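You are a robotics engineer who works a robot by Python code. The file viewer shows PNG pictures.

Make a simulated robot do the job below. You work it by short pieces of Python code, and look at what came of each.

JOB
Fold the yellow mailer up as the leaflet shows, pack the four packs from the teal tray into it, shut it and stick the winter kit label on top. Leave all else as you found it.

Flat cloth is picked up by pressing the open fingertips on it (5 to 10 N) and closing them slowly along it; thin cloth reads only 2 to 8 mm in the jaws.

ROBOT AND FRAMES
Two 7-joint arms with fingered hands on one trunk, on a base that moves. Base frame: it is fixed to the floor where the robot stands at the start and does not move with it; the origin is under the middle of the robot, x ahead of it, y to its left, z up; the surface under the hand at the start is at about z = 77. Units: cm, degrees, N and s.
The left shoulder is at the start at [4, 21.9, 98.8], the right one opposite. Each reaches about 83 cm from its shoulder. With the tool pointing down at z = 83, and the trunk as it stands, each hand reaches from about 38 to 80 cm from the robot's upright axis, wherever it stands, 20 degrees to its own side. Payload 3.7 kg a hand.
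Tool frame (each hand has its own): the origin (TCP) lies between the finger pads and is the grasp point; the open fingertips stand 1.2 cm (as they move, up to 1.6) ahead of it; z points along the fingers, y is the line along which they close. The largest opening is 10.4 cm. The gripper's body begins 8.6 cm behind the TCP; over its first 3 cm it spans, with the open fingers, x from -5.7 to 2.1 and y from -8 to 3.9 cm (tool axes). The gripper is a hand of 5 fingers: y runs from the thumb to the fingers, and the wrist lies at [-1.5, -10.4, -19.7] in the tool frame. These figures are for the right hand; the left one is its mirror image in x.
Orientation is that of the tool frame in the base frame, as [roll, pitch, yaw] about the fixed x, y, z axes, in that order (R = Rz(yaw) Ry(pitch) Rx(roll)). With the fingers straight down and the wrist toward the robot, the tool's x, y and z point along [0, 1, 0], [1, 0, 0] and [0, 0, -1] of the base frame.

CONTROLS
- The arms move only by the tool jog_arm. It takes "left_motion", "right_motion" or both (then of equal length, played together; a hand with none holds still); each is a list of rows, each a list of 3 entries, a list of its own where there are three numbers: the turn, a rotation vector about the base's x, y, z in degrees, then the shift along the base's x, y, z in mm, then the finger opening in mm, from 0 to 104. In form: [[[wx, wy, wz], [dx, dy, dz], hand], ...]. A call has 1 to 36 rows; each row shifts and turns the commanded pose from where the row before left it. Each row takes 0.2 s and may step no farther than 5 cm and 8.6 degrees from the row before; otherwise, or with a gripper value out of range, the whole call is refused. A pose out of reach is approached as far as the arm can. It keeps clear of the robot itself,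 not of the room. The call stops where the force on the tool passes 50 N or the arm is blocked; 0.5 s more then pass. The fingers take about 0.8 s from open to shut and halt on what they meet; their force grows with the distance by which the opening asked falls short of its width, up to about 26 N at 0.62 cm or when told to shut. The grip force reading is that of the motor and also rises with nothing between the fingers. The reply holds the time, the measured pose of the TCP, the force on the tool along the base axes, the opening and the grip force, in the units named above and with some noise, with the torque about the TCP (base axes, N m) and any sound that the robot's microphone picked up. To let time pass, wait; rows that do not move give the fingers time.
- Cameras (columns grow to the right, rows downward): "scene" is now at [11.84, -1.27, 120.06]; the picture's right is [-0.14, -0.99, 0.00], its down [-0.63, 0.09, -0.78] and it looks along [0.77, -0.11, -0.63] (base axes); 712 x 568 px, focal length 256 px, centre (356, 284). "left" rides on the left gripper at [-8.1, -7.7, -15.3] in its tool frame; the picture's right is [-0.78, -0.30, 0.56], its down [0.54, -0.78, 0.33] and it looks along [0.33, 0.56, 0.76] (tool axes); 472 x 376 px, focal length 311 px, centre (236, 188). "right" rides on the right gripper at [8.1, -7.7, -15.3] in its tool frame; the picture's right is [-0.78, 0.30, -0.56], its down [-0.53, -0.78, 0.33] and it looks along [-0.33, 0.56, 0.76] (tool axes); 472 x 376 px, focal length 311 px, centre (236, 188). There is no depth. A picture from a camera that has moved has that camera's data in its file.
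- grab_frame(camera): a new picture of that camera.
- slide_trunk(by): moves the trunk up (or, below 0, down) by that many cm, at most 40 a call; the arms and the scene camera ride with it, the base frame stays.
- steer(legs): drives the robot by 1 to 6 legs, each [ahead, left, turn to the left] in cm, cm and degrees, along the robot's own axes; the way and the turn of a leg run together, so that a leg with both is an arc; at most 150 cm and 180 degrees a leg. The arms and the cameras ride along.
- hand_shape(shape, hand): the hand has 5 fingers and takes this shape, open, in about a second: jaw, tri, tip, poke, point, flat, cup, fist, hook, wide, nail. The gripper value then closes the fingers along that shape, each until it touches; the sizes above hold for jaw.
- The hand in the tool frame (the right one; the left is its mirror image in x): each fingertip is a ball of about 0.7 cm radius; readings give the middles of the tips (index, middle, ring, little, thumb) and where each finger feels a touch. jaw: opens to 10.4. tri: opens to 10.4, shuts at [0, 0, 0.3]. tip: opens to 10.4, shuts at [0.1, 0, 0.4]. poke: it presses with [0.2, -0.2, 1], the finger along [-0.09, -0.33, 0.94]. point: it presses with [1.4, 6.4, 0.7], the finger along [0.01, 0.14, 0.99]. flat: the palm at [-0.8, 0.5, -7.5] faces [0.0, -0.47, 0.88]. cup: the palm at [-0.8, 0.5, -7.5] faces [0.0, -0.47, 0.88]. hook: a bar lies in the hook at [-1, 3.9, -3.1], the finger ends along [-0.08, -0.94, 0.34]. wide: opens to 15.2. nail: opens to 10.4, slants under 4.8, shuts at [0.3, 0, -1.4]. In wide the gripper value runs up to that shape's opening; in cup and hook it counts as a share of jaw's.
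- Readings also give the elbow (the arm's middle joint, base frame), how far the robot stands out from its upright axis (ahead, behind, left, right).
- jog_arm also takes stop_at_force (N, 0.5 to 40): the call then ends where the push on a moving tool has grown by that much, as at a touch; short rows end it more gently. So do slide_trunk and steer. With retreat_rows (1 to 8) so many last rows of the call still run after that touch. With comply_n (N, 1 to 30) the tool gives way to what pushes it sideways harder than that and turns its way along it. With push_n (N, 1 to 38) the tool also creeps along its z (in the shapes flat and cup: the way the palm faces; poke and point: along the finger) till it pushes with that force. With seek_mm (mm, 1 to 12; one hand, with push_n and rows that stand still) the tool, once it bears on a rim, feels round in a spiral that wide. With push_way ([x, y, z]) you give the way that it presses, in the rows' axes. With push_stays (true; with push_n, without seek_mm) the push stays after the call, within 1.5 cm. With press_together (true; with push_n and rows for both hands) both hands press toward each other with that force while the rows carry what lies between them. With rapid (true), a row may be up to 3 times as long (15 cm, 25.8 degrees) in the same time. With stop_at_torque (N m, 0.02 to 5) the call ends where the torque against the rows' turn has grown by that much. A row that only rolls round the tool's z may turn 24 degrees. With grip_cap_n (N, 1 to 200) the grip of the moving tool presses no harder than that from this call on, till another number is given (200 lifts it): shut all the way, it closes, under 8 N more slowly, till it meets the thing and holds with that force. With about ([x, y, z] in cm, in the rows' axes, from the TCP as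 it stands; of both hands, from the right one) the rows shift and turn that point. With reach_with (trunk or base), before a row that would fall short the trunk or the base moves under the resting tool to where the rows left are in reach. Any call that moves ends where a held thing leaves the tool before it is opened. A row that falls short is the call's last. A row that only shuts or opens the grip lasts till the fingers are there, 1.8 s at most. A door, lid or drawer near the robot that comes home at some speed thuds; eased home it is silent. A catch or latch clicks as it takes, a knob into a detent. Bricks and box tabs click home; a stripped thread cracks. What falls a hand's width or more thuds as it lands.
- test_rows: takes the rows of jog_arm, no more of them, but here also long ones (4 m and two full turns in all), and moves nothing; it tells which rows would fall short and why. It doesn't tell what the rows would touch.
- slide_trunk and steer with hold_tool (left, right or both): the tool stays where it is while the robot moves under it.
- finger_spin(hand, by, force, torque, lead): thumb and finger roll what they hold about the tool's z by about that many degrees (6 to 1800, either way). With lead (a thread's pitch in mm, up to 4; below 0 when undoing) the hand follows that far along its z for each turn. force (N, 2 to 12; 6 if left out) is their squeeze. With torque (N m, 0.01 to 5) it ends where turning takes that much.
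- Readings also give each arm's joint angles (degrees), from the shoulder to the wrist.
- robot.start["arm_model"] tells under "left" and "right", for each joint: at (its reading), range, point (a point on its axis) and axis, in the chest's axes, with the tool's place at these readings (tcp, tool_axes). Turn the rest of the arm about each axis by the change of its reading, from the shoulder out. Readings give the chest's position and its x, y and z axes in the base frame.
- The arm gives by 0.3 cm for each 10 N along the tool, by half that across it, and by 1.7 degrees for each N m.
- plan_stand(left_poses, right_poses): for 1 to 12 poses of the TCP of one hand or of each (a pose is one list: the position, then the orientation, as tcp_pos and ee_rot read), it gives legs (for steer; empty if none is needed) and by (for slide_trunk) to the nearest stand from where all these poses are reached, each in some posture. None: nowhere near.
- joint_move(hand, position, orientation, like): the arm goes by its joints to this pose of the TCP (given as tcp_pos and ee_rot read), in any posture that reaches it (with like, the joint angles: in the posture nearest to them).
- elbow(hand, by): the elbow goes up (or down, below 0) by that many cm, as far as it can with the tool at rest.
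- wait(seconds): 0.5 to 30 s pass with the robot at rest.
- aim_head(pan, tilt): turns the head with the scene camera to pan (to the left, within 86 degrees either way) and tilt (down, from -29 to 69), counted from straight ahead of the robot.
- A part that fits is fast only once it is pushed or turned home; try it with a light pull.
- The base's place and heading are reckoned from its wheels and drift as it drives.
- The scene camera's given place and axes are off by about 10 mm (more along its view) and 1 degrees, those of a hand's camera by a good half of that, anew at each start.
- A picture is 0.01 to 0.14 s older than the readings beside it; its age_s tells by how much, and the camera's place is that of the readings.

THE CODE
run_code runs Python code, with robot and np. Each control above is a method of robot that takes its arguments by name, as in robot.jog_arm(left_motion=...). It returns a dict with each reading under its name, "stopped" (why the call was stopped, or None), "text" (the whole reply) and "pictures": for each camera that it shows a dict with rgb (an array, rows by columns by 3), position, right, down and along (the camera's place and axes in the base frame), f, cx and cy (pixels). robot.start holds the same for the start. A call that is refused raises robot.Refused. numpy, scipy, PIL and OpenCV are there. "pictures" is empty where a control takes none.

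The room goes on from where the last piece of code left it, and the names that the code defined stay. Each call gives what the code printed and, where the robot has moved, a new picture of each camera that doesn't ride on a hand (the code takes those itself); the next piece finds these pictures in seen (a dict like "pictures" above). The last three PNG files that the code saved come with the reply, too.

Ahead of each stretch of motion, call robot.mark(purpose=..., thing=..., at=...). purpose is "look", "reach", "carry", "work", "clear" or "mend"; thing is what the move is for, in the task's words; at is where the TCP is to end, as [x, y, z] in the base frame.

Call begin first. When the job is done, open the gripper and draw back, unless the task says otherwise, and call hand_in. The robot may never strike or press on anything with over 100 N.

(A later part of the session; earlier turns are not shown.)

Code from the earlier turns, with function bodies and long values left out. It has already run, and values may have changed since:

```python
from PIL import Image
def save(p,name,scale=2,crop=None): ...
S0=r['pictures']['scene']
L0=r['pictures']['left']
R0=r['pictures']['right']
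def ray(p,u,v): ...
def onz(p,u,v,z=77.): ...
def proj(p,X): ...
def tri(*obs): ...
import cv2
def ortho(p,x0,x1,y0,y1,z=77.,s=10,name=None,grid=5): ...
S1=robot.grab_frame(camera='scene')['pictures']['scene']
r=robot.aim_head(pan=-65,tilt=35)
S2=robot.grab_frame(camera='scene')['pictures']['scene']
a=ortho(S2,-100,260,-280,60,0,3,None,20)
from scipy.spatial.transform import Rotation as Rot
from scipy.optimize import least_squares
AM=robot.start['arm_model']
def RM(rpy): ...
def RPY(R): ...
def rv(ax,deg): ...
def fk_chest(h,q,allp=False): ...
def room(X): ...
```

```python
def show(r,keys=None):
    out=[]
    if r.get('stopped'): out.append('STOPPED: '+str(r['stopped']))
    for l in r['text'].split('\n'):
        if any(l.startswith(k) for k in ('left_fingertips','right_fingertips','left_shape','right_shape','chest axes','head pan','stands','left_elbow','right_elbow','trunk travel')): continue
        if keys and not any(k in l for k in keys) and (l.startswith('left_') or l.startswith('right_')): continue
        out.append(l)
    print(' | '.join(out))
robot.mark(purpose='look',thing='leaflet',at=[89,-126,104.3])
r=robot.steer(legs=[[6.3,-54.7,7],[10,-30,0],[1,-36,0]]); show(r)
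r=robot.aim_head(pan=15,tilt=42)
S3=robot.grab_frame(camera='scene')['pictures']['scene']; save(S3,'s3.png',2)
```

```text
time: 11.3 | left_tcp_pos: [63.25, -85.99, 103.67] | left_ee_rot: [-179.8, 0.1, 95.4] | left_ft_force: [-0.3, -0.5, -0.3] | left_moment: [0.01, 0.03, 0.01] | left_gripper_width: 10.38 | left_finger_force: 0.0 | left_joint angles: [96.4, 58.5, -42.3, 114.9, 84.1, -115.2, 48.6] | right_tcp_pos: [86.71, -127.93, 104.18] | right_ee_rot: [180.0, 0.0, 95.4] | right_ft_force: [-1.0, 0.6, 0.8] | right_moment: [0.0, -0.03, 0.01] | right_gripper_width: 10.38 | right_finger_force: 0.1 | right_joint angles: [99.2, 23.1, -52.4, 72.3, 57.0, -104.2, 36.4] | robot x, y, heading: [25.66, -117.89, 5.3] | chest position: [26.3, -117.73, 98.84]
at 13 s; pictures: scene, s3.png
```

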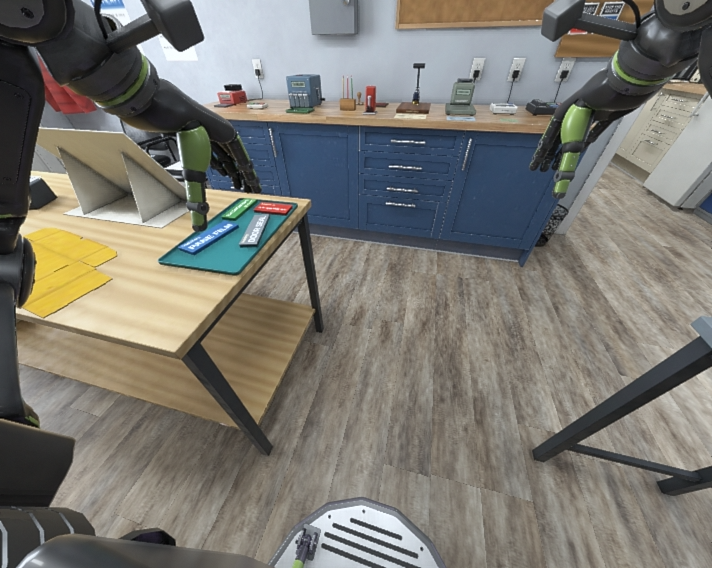

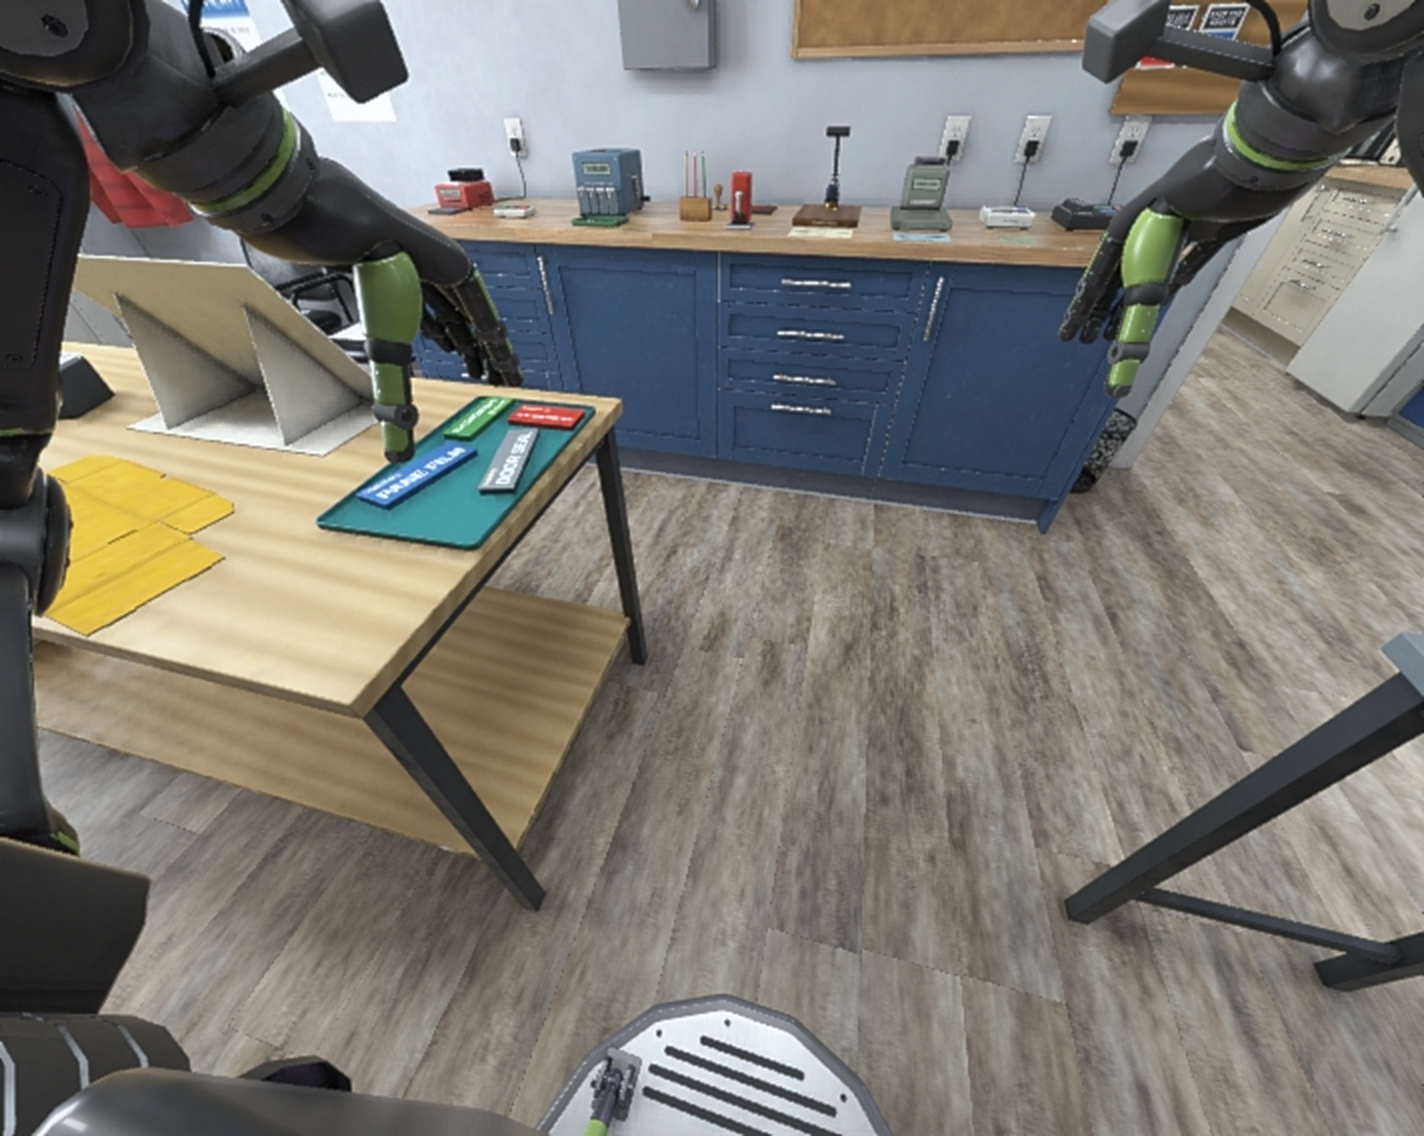

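```python
for k,(u,v,z) in {'cornerN':(360,708,78),'cornerF':(621,400,78),'legN':(540,910,0),'legF':(642,663,0),'grey':(1072,920,0),'greytop':(1385,648,80),'standNR':(325,455,78),'standNL':(128,428,78),'blue':(1042,530,0),'tray2':(318,525,78),'tray3':(478,548,78),'standtopR':(246,266,104.3)}.items():
    X=onz(S3,u/2,v/2,z); print(k,X,room(X))
CAM={'left':(np.array([-8.1,-7.7,-15.3]),np.array([[-0.78,-0.30,0.56],[0.54,-0.78,0.33],[0.33,0.56,0.76]]).T),
     'right':(np.array([8.1,-7.7,-15.3]),np.array([[-0.78,0.30,-0.56],[-0.53,-0.78,0.33],[-0.33,0.56,0.76]]).T)}
for h in CAM:
    U,_,Vt=np.linalg.svd(CAM[h][1]); CAM[h]=(CAM[h][0],U@Vt); print(np.linalg.det(U@Vt))
def chest(r): return np.array(r['chest position']),np.array(r['chest axes']).T
def ik(h,P,R,C,q0,wq=0.002):
    c,Rc=C; Pc=Rc.T@(np.array(P)-c); Rr=Rc.T@R
    rg=np.array(AM[h]['range']); q0=np.clip(q0,rg[:,0]+1,rg[:,1]-1)
    def f(q):
        p,r=fk_chest(h,q)
        return np.concatenate([p-Pc,Rot.from_matrix(r@Rr.T).as_rotvec()*20,wq*(q-q0)])
    s=least_squares(f,q0,bounds=(rg[:,0]+0.5,rg[:,1]-0.5),max_nfev=60)
    e=f(s.x); return s.x,np.linalg.norm(e[:3]),np.degrees(np.linalg.norm(e[3:6])/20)
print(r['chest axes'], r['trunk travel left (down, up)'])
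```

```text
cornerN [ 50.82 -74.21  78.  ] [ 41.39 -79.85]
cornerF [119.22 -65.17  78.  ] [110.39 -79.22]
legN [ 53.75 -71.32   0.  ] [ 44.65 -77.34]
legF [116.13 -63.26   0.  ] [107.56 -76.94]
grey [  89.01 -170.91    0.  ] [  67.52 -180.49]
greytop [  90.48 -165.     80.  ] [  69.7 -174.8]
standNR [ 84.17 -30.5   78.  ] [ 79.83 -40.53]
standNL [79.1   9.65 78.  ] [79.69 -0.06]
blue [ 225.64 -177.84    0.  ] [ 202.29 -204.01]
tray2 [ 70.13 -45.79  78.  ] [ 64.03 -54.  ]
tray3 [ 73.67 -69.    78.  ] [ 64.71 -77.47]
standtopR [ 86.52 -31.94 104.3 ] [ 81.99 -42.25]
0.9999999999999999
0.9999999999999994
[[0.9956, 0.0933, -0.0016], [-0.0933, 0.9956, -0.0008], [0.0015, 0.001, 1.0]] [-22.5, 24.6]
at 13 s; pictures: none, as the robot has not moved
```

```python
robot.mark(purpose='look',thing='leaflet',at=[140,-77,103.7])
r=robot.steer(legs=[[80,1.5,1.7]]); show(r)
r=robot.aim_head(pan=70,tilt=35)
S4=robot.grab_frame(camera='scene')['pictures']['scene']; save(S4,'s4.png',2)
def unroom(a,b,z): 
    c,s=np.cos(np.radians(7)),np.sin(np.radians(7)); return np.array([c*a-s*b,s*a+c*b,z])
C=chest(r); q0=np.array(r['left_joint angles'])
tgt=unroom(89,-21,91)
res=[]
for camp in [(122,-42,108),(125,-45,112),(120,-38,112)]:
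  cp=unroom(*camp); al=(tgt-cp)/np.linalg.norm(tgt-cp)
  r0=np.cross(al,[0,0,1]); r0/=np.linalg.norm(r0)
  for roll in range(0,360,20):
    rr=rv(al,roll)@r0; Rc=np.stack([rr,np.cross(al,rr),al],1)
    Rt=Rc@CAM['left'][1].T; P=cp-Rt@CAM['left'][0]
    q,e,ea=ik('left',P,Rt,C,q0)
    if e<0.5 and ea<2: print(camp,roll,room(P),P[2].round(),q.round(),np.degrees(Rot.from_matrix(Rt@RM(r['left_ee_rot']).T).magnitude()).round())
```

```text
time: 17.9 | left_tcp_pos: [142.23, -75.54, 103.69] | left_ee_rot: [-179.9, 0.1, 96.8] | left_ft_force: [0.1, 0.2, 0.4] | left_moment: [-0.02, -0.02, 0.01] | left_gripper_width: 10.38 | left_finger_force: 0.1 | left_joint angles: [96.5, 58.6, -42.2, 115.1, 84.2, -115.3, 48.7] | right_tcp_pos: [166.81, -116.96, 104.41] | right_ee_rot: [179.9, 0.2, 96.7] | right_ft_force: [-0.2, -0.5, 0.0] | right_moment: [0.0, 0.05, -0.01] | right_gripper_width: 10.38 | right_finger_force: 0.0 | right_joint angles: [99.2, 23.2, -52.4, 72.5, 57.0, -104.3, 36.5] | robot x, y, heading: [106.51, -108.15, 6.6] | chest position: [106.13, -108.18, 98.74]
(122, -42, 108) 0 [108.73 -33.62] 97.0 [  73.   95.  -66.   68.    9. -106.  126.] 158.0
(122, -42, 108) 20 [108.01 -34.57] 98.0 [  74.   98.  -63.   71.   13. -104.  103.] 144.0
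(122, -42, 108) 40 [107.25 -35.31] 98.0 [  75.   98.  -56.   69.   15. -104.   78.] 131.0
(122, -42, 108) 60 [106.53 -35.75] 99.0 [  82.   93.  -50.   61.   10. -104.   50.] 118.0
(122, -42, 108) 80 [105.93 -35.84] 100.0 [ 105.   84.  -59.   46.   -1. -103.   23.] 107.0
(122, -42, 108) 100 [105.54 -35.57] 101.0 [-39. 118. -11.   9.  99. -84.   8.] 98.0
(122, -42, 108) 320 [109.67 -31.56] 98.0 [ -51.  125.  -31.   44.   89.  -82. -171.] 173.0
(122, -42, 108) 340 [109.3  -32.57] 98.0 [  72.   89.  -67.   59.    3. -107.  146.] 172.0
(125, -45, 112) 0 [112.29 -36.59] 101.0 [  78.   91.  -60.   70.    2. -112.  118.] 157.0
(125, -45, 112) 20 [111.55 -37.52] 101.0 [  79.   93.  -56.   73.    6. -111.   96.] 143.0
(125, -45, 112) 40 [110.75 -38.24] 102.0 [  84.   91.  -52.   70.    6. -111.   71.] 129.0
(125, -45, 112) 60 [109.99 -38.64] 102.0 [  96.   86.  -54.   61.    2. -110.   44.] 117.0
(125, -45, 112) 80 [109.35 -38.69] 103.0 [ -4. 119.  -9.  46.  68. -93.  44.] 105.0
(125, -45, 112) 100 [108.93 -38.38] 104.0 [-38. 123. -11.   9. 102. -89.   7.] 96.0
(125, -45, 112) 300 [113.36 -33.66] 102.0 [ -65.  123.   -3.   20.   79.  -95. -169.] 159.0
(125, -45, 112) 320 [113.25 -34.54] 101.0 [ -44.  131.  -32.   50.   90.  -85. -171.] 173.0
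(125, -45, 112) 340 [112.88 -35.56] 101.0 [  78.   86.  -63.   62.   -3. -113.  138.] 172.0
(120, -38, 112) 0 [107.49 -31.2 ] 100.0 [  81.   89.  -59.   54.    2. -102.  117.] 163.0
(120, -38, 112) 20 [106.81 -32.19] 100.0 [  82.   92.  -54.   57.    5. -102.   94.] 148.0
(120, -38, 112) 40 [106.04 -32.94] 100.0 [  90.   90.  -50.   53.    2. -101.   68.] 134.0
(120, -38, 112) 60 [105.25 -33.38] 101.0 [112.  83. -59.  40.  -6. -98.  41.] 121.0
(120, -38, 112) 80 [104.55 -33.44] 102.0 [-32. 116.  -5.   8.  90. -82.  26.] 109.0
(120, -38, 112) 340 [107.97 -30.11] 100.0 [  86.   83.  -65.   42.   -4. -101.  138.] 178.0
at 20 s; pictures: scene, s4.png
```

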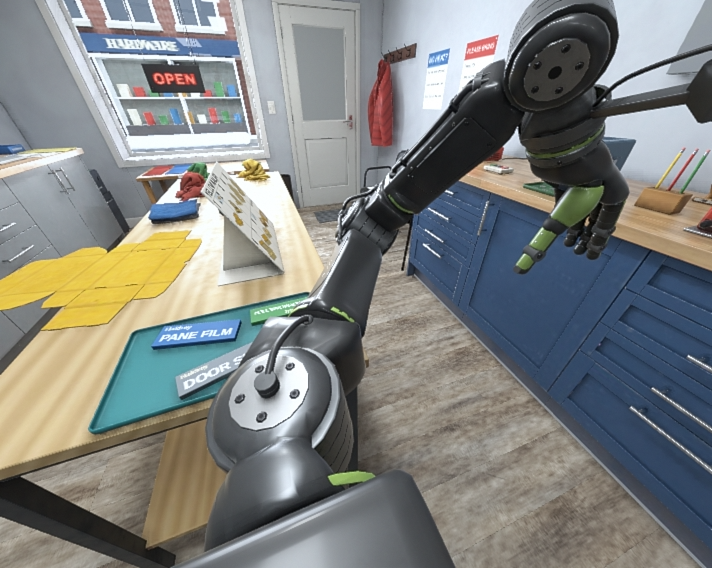

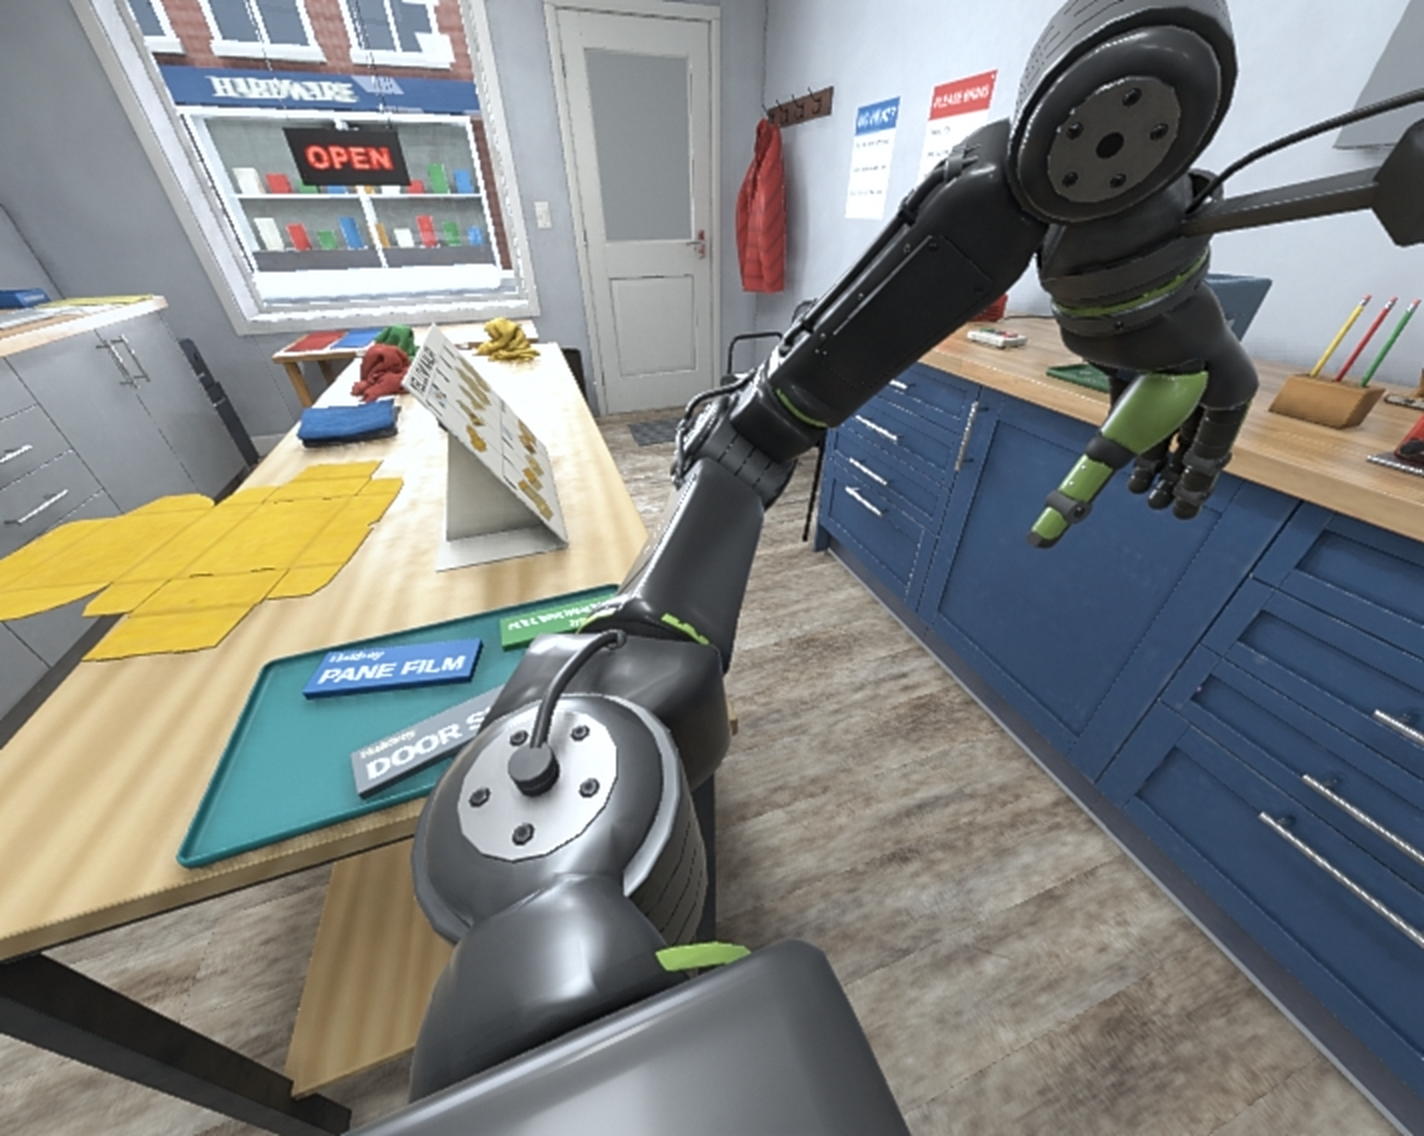

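```python
from scipy.spatial.transform import Slerp
ST={'r':r}
def pose(h,r=None):
    r=r or ST['r']; return np.array(r[h+'_tcp_pos'],float),RM(r[h+'_ee_rot'])
def seg(P0,R0,P1,R1,n):
    dv=Rot.from_matrix(R1@R0.T).as_rotvec()
    return [(P0+(P1-P0)*(i/n),Rot.from_rotvec(dv*i/n).as_matrix()@R0) for i in range(1,n+1)]
def nsteps(P0,R0,P1,R1,v=4.0,w=8.0):
    return max(1,int(np.ceil(max(np.linalg.norm(P1-P0)/v,np.degrees(Rot.from_matrix(R1@R0.T).magnitude())/w))))
def rows_from(P0,R0,poses,grips):
    rows=[]
    for (P,R),g in zip(poses,grips):
        rows.append([[float(x) for x in np.degrees(Rot.from_matrix(R@R0.T).as_rotvec())],[float(x) for x in (P-P0)*10],float(g)]); P0,R0=P,R
    return rows
def lookpose(h,cp,tgt,roll,px=(236,188)):
    al=(tgt-cp)/np.linalg.norm(tgt-cp); r0=np.cross(al,[0,0,1]); r0/=np.linalg.norm(r0)
    rr=rv(al,roll)@r0; Rc=np.stack([rr,np.cross(al,rr),al],1)
    d=np.array([(px[0]-236)/311.4,(px[1]-188)/311.4,1]); d/=np.linalg.norm(d)
    A=Rot.align_vectors([[0,0,1]],[d])[0].as_matrix()
    Rt=Rc@A@CAM[h][1].T
    return cp-Rt@CAM[h][0],Rt
for camp in [(121,-40,108),(123,-42,108)]:
  for roll in (20,40,60,80):
    P,Rt=lookpose('left',unroom(*camp),tgt,roll,(305,160))
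    q,e,ea=ik('left',P,Rt,C,q0)
    P0,R0=pose('left'); n=nsteps(P0,R0,P,Rt)
    rows=rows_from(P0,R0,seg(P0,R0,P,Rt,n),[104]*n)
    print(camp,roll,room(P),P[2].round(),q.round(),round(e,1),n,robot.test_rows(left_motion=rows)['text'][:250])
```

```text
(121, -40, 108) 20 [105.47 -37.21] 98.0 [  25.  100.  -23.   64.   26. -114.  108.] 0.0 20 left hand would fall short: row 6, 7, 8, 9, 10, 11, 12, 13, 14, 15, 16, 17, 18, 19, 20 (row 6: joint 1, 6 at its end (1 is at the shoulder); short by 1.9 cm and 5.0 degrees; another posture of the arm reaches the last pose; with reach_with the robot 
(121, -40, 108) 40 [104.3  -37.48] 99.0 [  40.   96.  -22.   61.   11. -114.   77.] 0.0 18 left hand would fall short: row 5, 6, 7, 8, 9, 10, 11, 12, 13, 14, 15, 16, 17, 18 (row 5: joint 1, 6 at its end (1 is at the shoulder); short by 0.6 cm and 1.0 degrees; another posture of the arm reaches the last pose; with reach_with the robot looks
(121, -40, 108) 60 [103.46 -37.06] 101.0 [   8.  110.  -14.   53.   42. -104.   66.] 0.0 17 left hand would fall short: row 5, 6, 7, 8, 9, 10, 11, 12, 13, 14, 15, 16, 17 (row 5: joint 1, 6 at its end (1 is at the shoulder); short by 1.8 cm and 4.0 degrees; another posture of the arm reaches the last pose; with reach_with the robot looks for
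(121, -40, 108) 80 [103.06 -35.99] 103.0 [-13. 117. -15.  36.  65. -92.  42.] 0.0 16 left hand would fall short: row 5, 6, 7, 8, 9, 10, 11, 12, 13, 14, 15, 16 (row 5: joint 1, 6 at its end (1 is at the shoulder); short by 2.9 cm and 6.0 degrees; another posture of the arm reaches the last pose; with reach_with the robot looks for a p
(123, -42, 108) 20 [107.29 -38.8 ] 98.0 [  11.  106.  -19.   67.   37. -114.  115.] 0.0 20 left hand would fall short: row 6, 7, 8, 9, 10, 11, 12, 13, 14, 15, 16, 17, 18, 19, 20 (row 6: joint 1, 6 at its end (1 is at the shoulder); short by 1.1 cm and 3.0 degrees; another posture of the arm reaches the last pose; with reach_with the robot 
(123, -42, 108) 40 [106.16 -39.08] 100.0 [  18.  104.  -16.   65.   30. -114.   87.] 0.0 18 left hand would fall short: row 6, 7, 8, 9, 10, 11, 12, 13, 14, 15, 16, 17, 18 (row 6: joint 1, 6 at its end (1 is at the shoulder); short by 3.3 cm and 8.0 degrees; another posture of the arm reaches the last pose; with reach_with the robot looks fo
(123, -42, 108) 60 [105.37 -38.66] 102.0 [   6.  111.  -13.   58.   42. -107.   68.] 0.0 17 left hand would fall short: row 5, 6, 7, 8, 9, 10, 11, 12, 13, 14, 15, 16, 17 (row 5: joint 1, 6 at its end (1 is at the shoulder); short by 0.9 cm and 2.0 degrees; another posture of the arm reaches the last pose; with reach_with the robot looks for
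(123, -42, 108) 80 [105.03 -37.62] 104.0 [-11. 118. -13.  43.  61. -96.  45.] 0.0 16 left hand would fall short: row 5, 6, 7, 8, 9, 10, 11, 12, 13, 14, 15, 16 (row 5: joint 1, 6 at its end (1 is at the shoulder); short by 2.0 cm and 4.0 degrees; another posture of the arm reaches the last pose; with reach_with the robot looks for a p
at 20 s; pictures: scene
```

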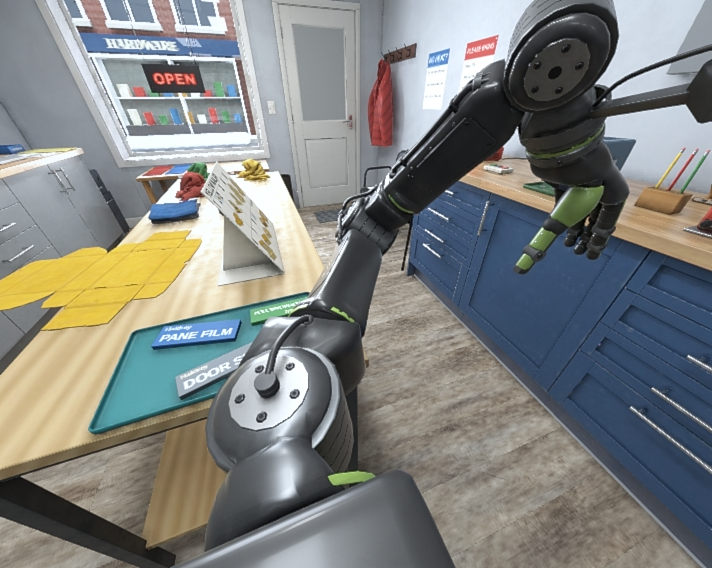

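```python
P,Rt=lookpose('left',unroom(121,-41,109),tgt,50,(305,160))
q,e,ea=ik('left',P,Rt,C,np.array([90,90,-50,62,10,-108,60.]),wq=0.01); print(q,e,ea)
robot.mark(purpose='look',thing='leaflet',at=list(P))
r=robot.joint_move(hand='left',position=list(P),orientation=list(RPY(Rt)),like=list(q)); ST['r']=r; show(r)
def grab(c,n=1):
    ps=[robot.grab_frame(camera=c)['pictures'][c] for i in range(n)]
    p=dict(ps[-1]); p['rgb']=np.mean([np.asarray(x['rgb'],float) for x in ps],0).round().astype(np.uint8)
    for k in ('position','right','down','along'): p[k]=np.mean([x[k] for x in ps],0)
    return p
L1=grab('left',4); save(L1,'l1.png',3)
```

```text
[  86.34   90.82  -53.16   60.77   -3.18 -114.35   55.45] 0.005013781335617041 0.01792709908140683
time: 22.9 | left_tcp_pos: [107.94, -25.0, 101.2] | left_ee_rot: [150.8, -11.5, -127.7] | left_ft_force: [-0.2, 0.2, 0.5] | left_moment: [-0.02, 0.03, -0.01] | left_gripper_width: 10.38 | left_finger_force: 0.0 | left_joint angles: [85.6, 91.2, -52.3, 61.8, -3.2, -115.1, 55.2] | right_tcp_pos: [166.91, -116.75, 104.28] | right_ee_rot: [-180.0, 0.2, 96.7] | right_ft_force: [0.0, 0.0, 0.8] | right_moment: [0.02, 0.03, 0.01] | right_gripper_width: 10.38 | right_finger_force: 0.2 | right_joint angles: [99.1, 23.2, -52.4, 72.2, 57.0, -104.1, 36.2] | robot x, y, heading: [106.5, -108.14, 6.6] | chest position: [106.06, -107.95, 98.7]
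at 23 s; pictures: scene, l1.png
```

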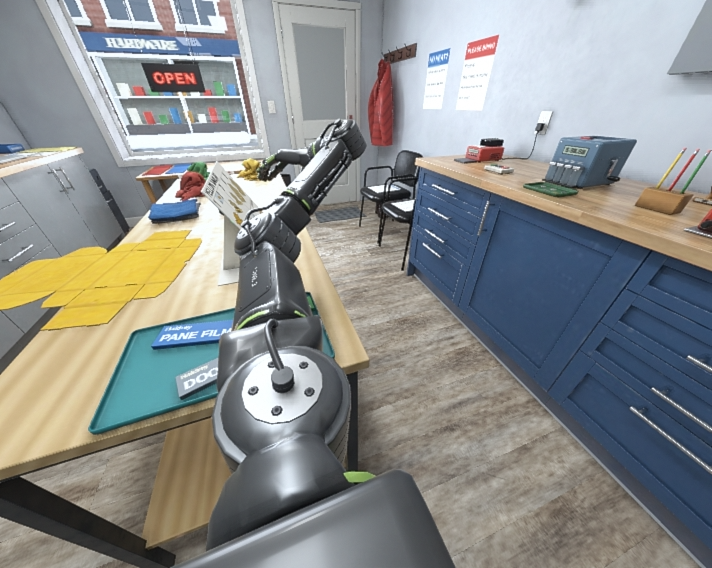

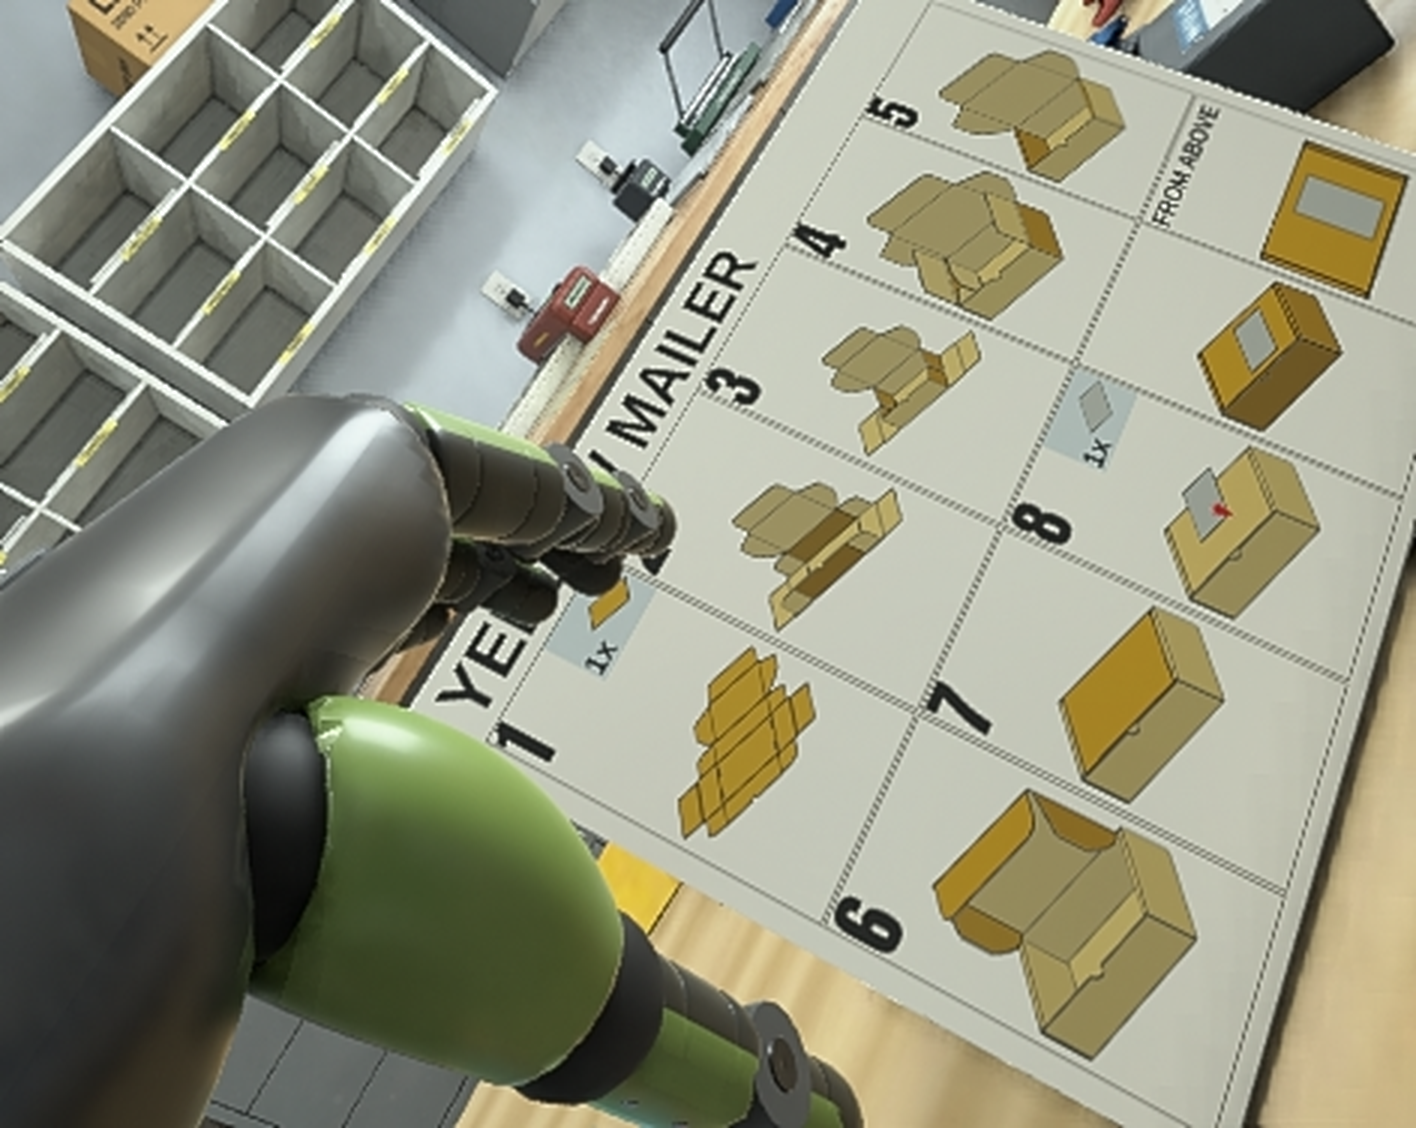

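```python
src=np.float32([[487,741],[935,2],[1284,893],[1403,496]])/3
# frame: top-left of 1, top-right of 5, bottom of 6/7, bottom of 8/9
dst=np.float32([[50,150],[1650,150],[370,1150],[1010,1150]])
src=np.float32([[487,741],[935,2],[1284,893],[1403,496]])/3
dst=np.float32([[50,150],[1650,150],[370,1150],[1010,1150]])
H=cv2.getPerspectiveTransform(src,dst)
im=cv2.warpPerspective(L1['rgb'],H,(1750,1250),flags=cv2.INTER_CUBIC); Image.fromarray(im).save('leaf.png')
```

```text
at 23 s; pictures: leaf.png
```

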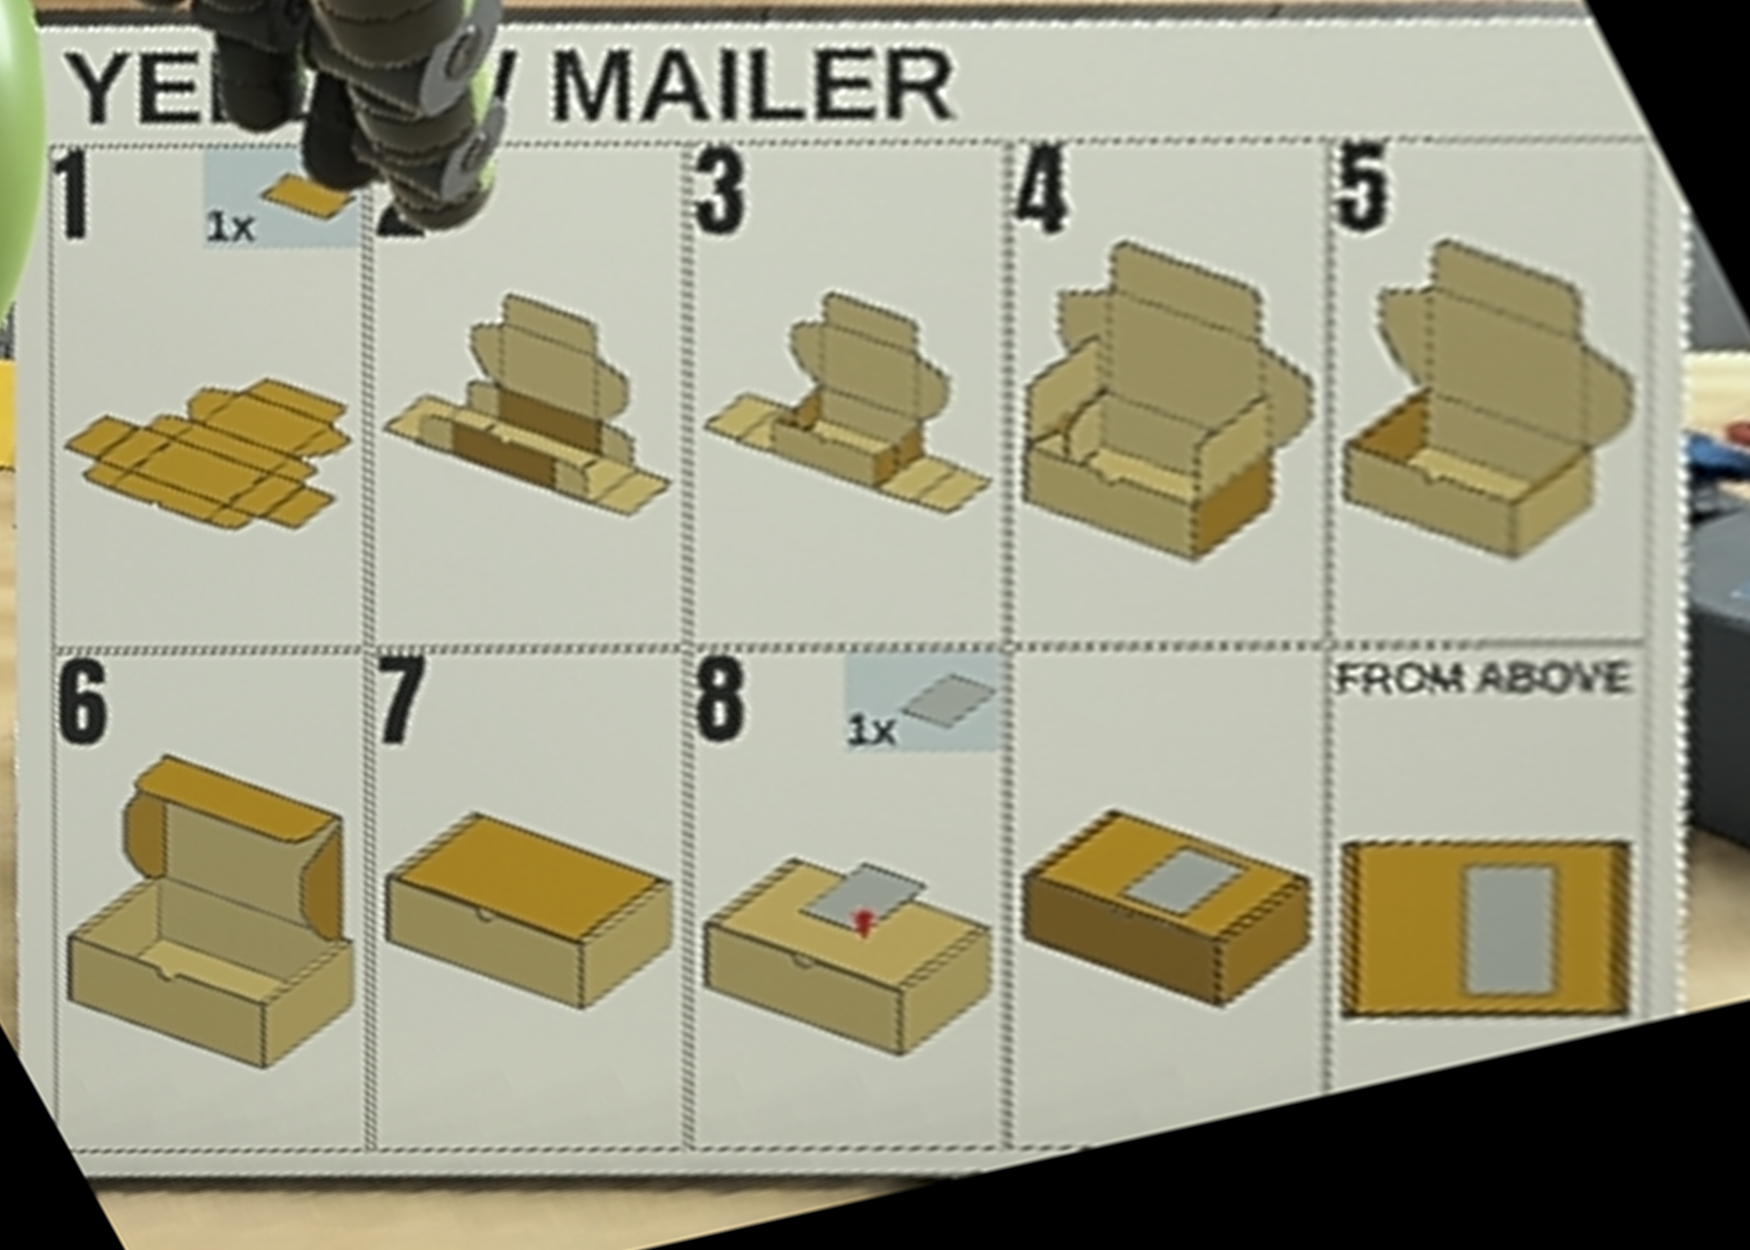

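```python
import time; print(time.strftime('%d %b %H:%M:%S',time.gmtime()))
robot.mark(purpose='reach',thing='yellow mailer',at=[56,0,100])
r=robot.hand_shape(shape='flat',hand='left'); r=robot.hand_shape(shape='flat',hand='right'); ST['r']=r
print(r['left_fingertips'],r['right_fingertips'],r['left_gripper_width'],r['right_gripper_width'],r['right_tcp_pos'],r['right_ee_rot'])
ortho(S0,12,78,-45,22,78,18,'o0.png',5)
ortho(R0,52,80,-36,0,78,30,'o1.png',2)
ortho(L0,44,76,-4,22,78,30,'o2.png',2)
```

```text
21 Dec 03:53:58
[[-1.05, 9.32, -2.09], [1.13, 10.49, -2.04], [3.35, 9.72, -2.38], [5.43, 7.51, -3.42], [-4.07, 5.61, -4.68]] [[0.98, 9.46, -2.22], [-1.01, 10.21, -1.57], [-3.19, 9.34, -2.02], [-5.37, 7.23, -3.09], [4.83, 5.13, -4.39]] 0.0 0.0 [166.92, -116.74, 104.27] [-180.0, 0.2, 96.7]
Traceback (most recent call last):
  File "code12", line 7, in <module>
    ortho(R0,52,80,-36,0,78,30,'o1.png',2)
    ~~~~~^^^^^^^^^^^^^^^^^^^^^^^^^^^^^^^^^
  File "code2", line 31, in ortho
    Q=np.stack([X,Y,np.full_like(X,z)],-1)-np.array(p['position'])
                                                    ~^^^^^^^^^^^^
IndexError: only integers, slices (`:`), ellipsis (`...`), numpy.newaxis (`None`) and integer or boolean arrays are valid indices
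at 25 s; pictures: scene, o0.png
```

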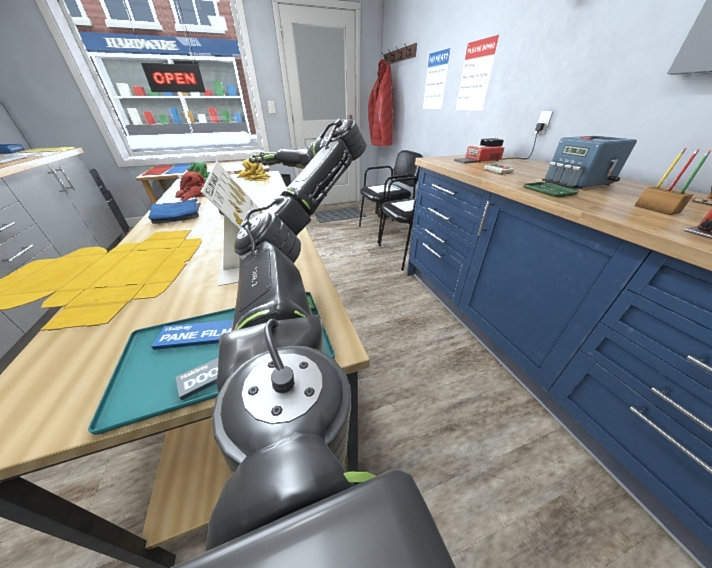

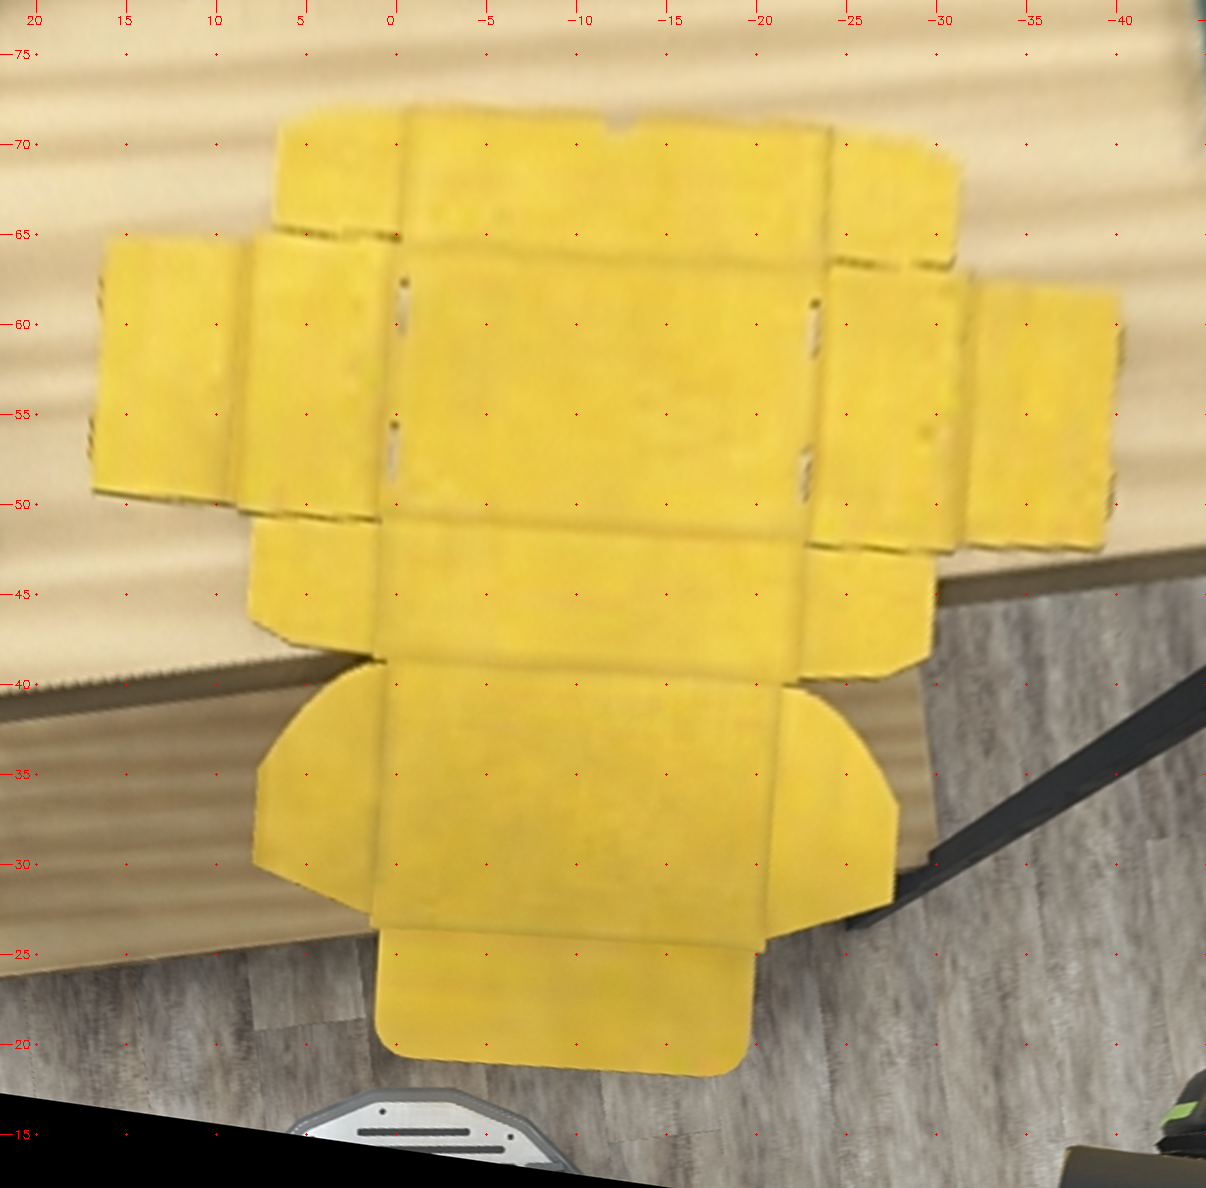

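```python
def dirv(hd,pt): 
    hd,pt=np.radians(hd),np.radians(pt); return np.array([np.cos(hd)*np.cos(pt),np.sin(hd)*np.cos(pt),np.sin(pt)])
FF=np.array([0,0.882,0.471]); FN=np.array([0,-0.471,0.882])
def flatR(hd,pt,roll=0):
    f=dirv(hd,pt); n=rv(f,roll)@dirv(hd,pt-90)
    A=np.stack([f,n,np.cross(f,n)],1); B=np.stack([FF,FN,np.cross(FF,FN)],1)
    U,_,Vt=np.linalg.svd(A@B.T); return U@Vt
def mir(h,p): 
    p=np.array(p,float)
    if h=='left': p[...,0]*=-1
    return p
MID=np.array([-1.1,10.4,-1.9])
def rpose(r): 
    x,y,h=r['robot x, y, heading']; return np.array([x,y,0.]),rv([0,0,1],h)
# pre-hold pose for the robot at its goal stand
G=unroom(1.5,-2,0); RG=rv([0,0,1],7)
Rh=flatR(-94,-17); Ph=np.array([59,-4,100.])-Rh@mir('left',MID)
t,Rr=rpose(ST['r'])
Pn=t+Rr@RG.T@(Ph-G); Rn=Rr@RG.T@Rh
C=chest(ST['r'])
best=[]
for q0 in ([96,58,-42,100,84,-60,48],[60,40,-30,80,30,-30,30],[80,40,-60,70,0,30,0],[70,50,-40,70,90,-70,-30]):
    q,e,ea=ik('left',Pn,Rn,C,np.array(q0,float)); _,_,ps=fk_chest('left',q,True); print(q.round(),round(e,2),round(ea,1),ps[3].round(),ps[5].round())
print(Pn,RPY(Rn))
```

```text
[  96.    0.  -44.   24.   97. -100.  -69.] 0.01 0.0 [35. 21.  5.] [62. 14. 15.]
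[  93.   -4.  -18.   24.   71. -106.  -69.] 0.01 0.0 [35. 19.  4.] [62. 14. 15.]
[ 107.    4. -104.   24.  -25.   90.  104.] 0.0 0.0 [34. 22.  9.] [62. 14. 15.]
[  96.    0.  -43.   24.   96. -101.  -69.] 0.0 0.0 [35. 21.  5.] [62. 14. 15.]
[ 163.41 -100.84   96.13] [168.9   0.   -4.4]
at 25 s; pictures: none, as the robot has not moved
```

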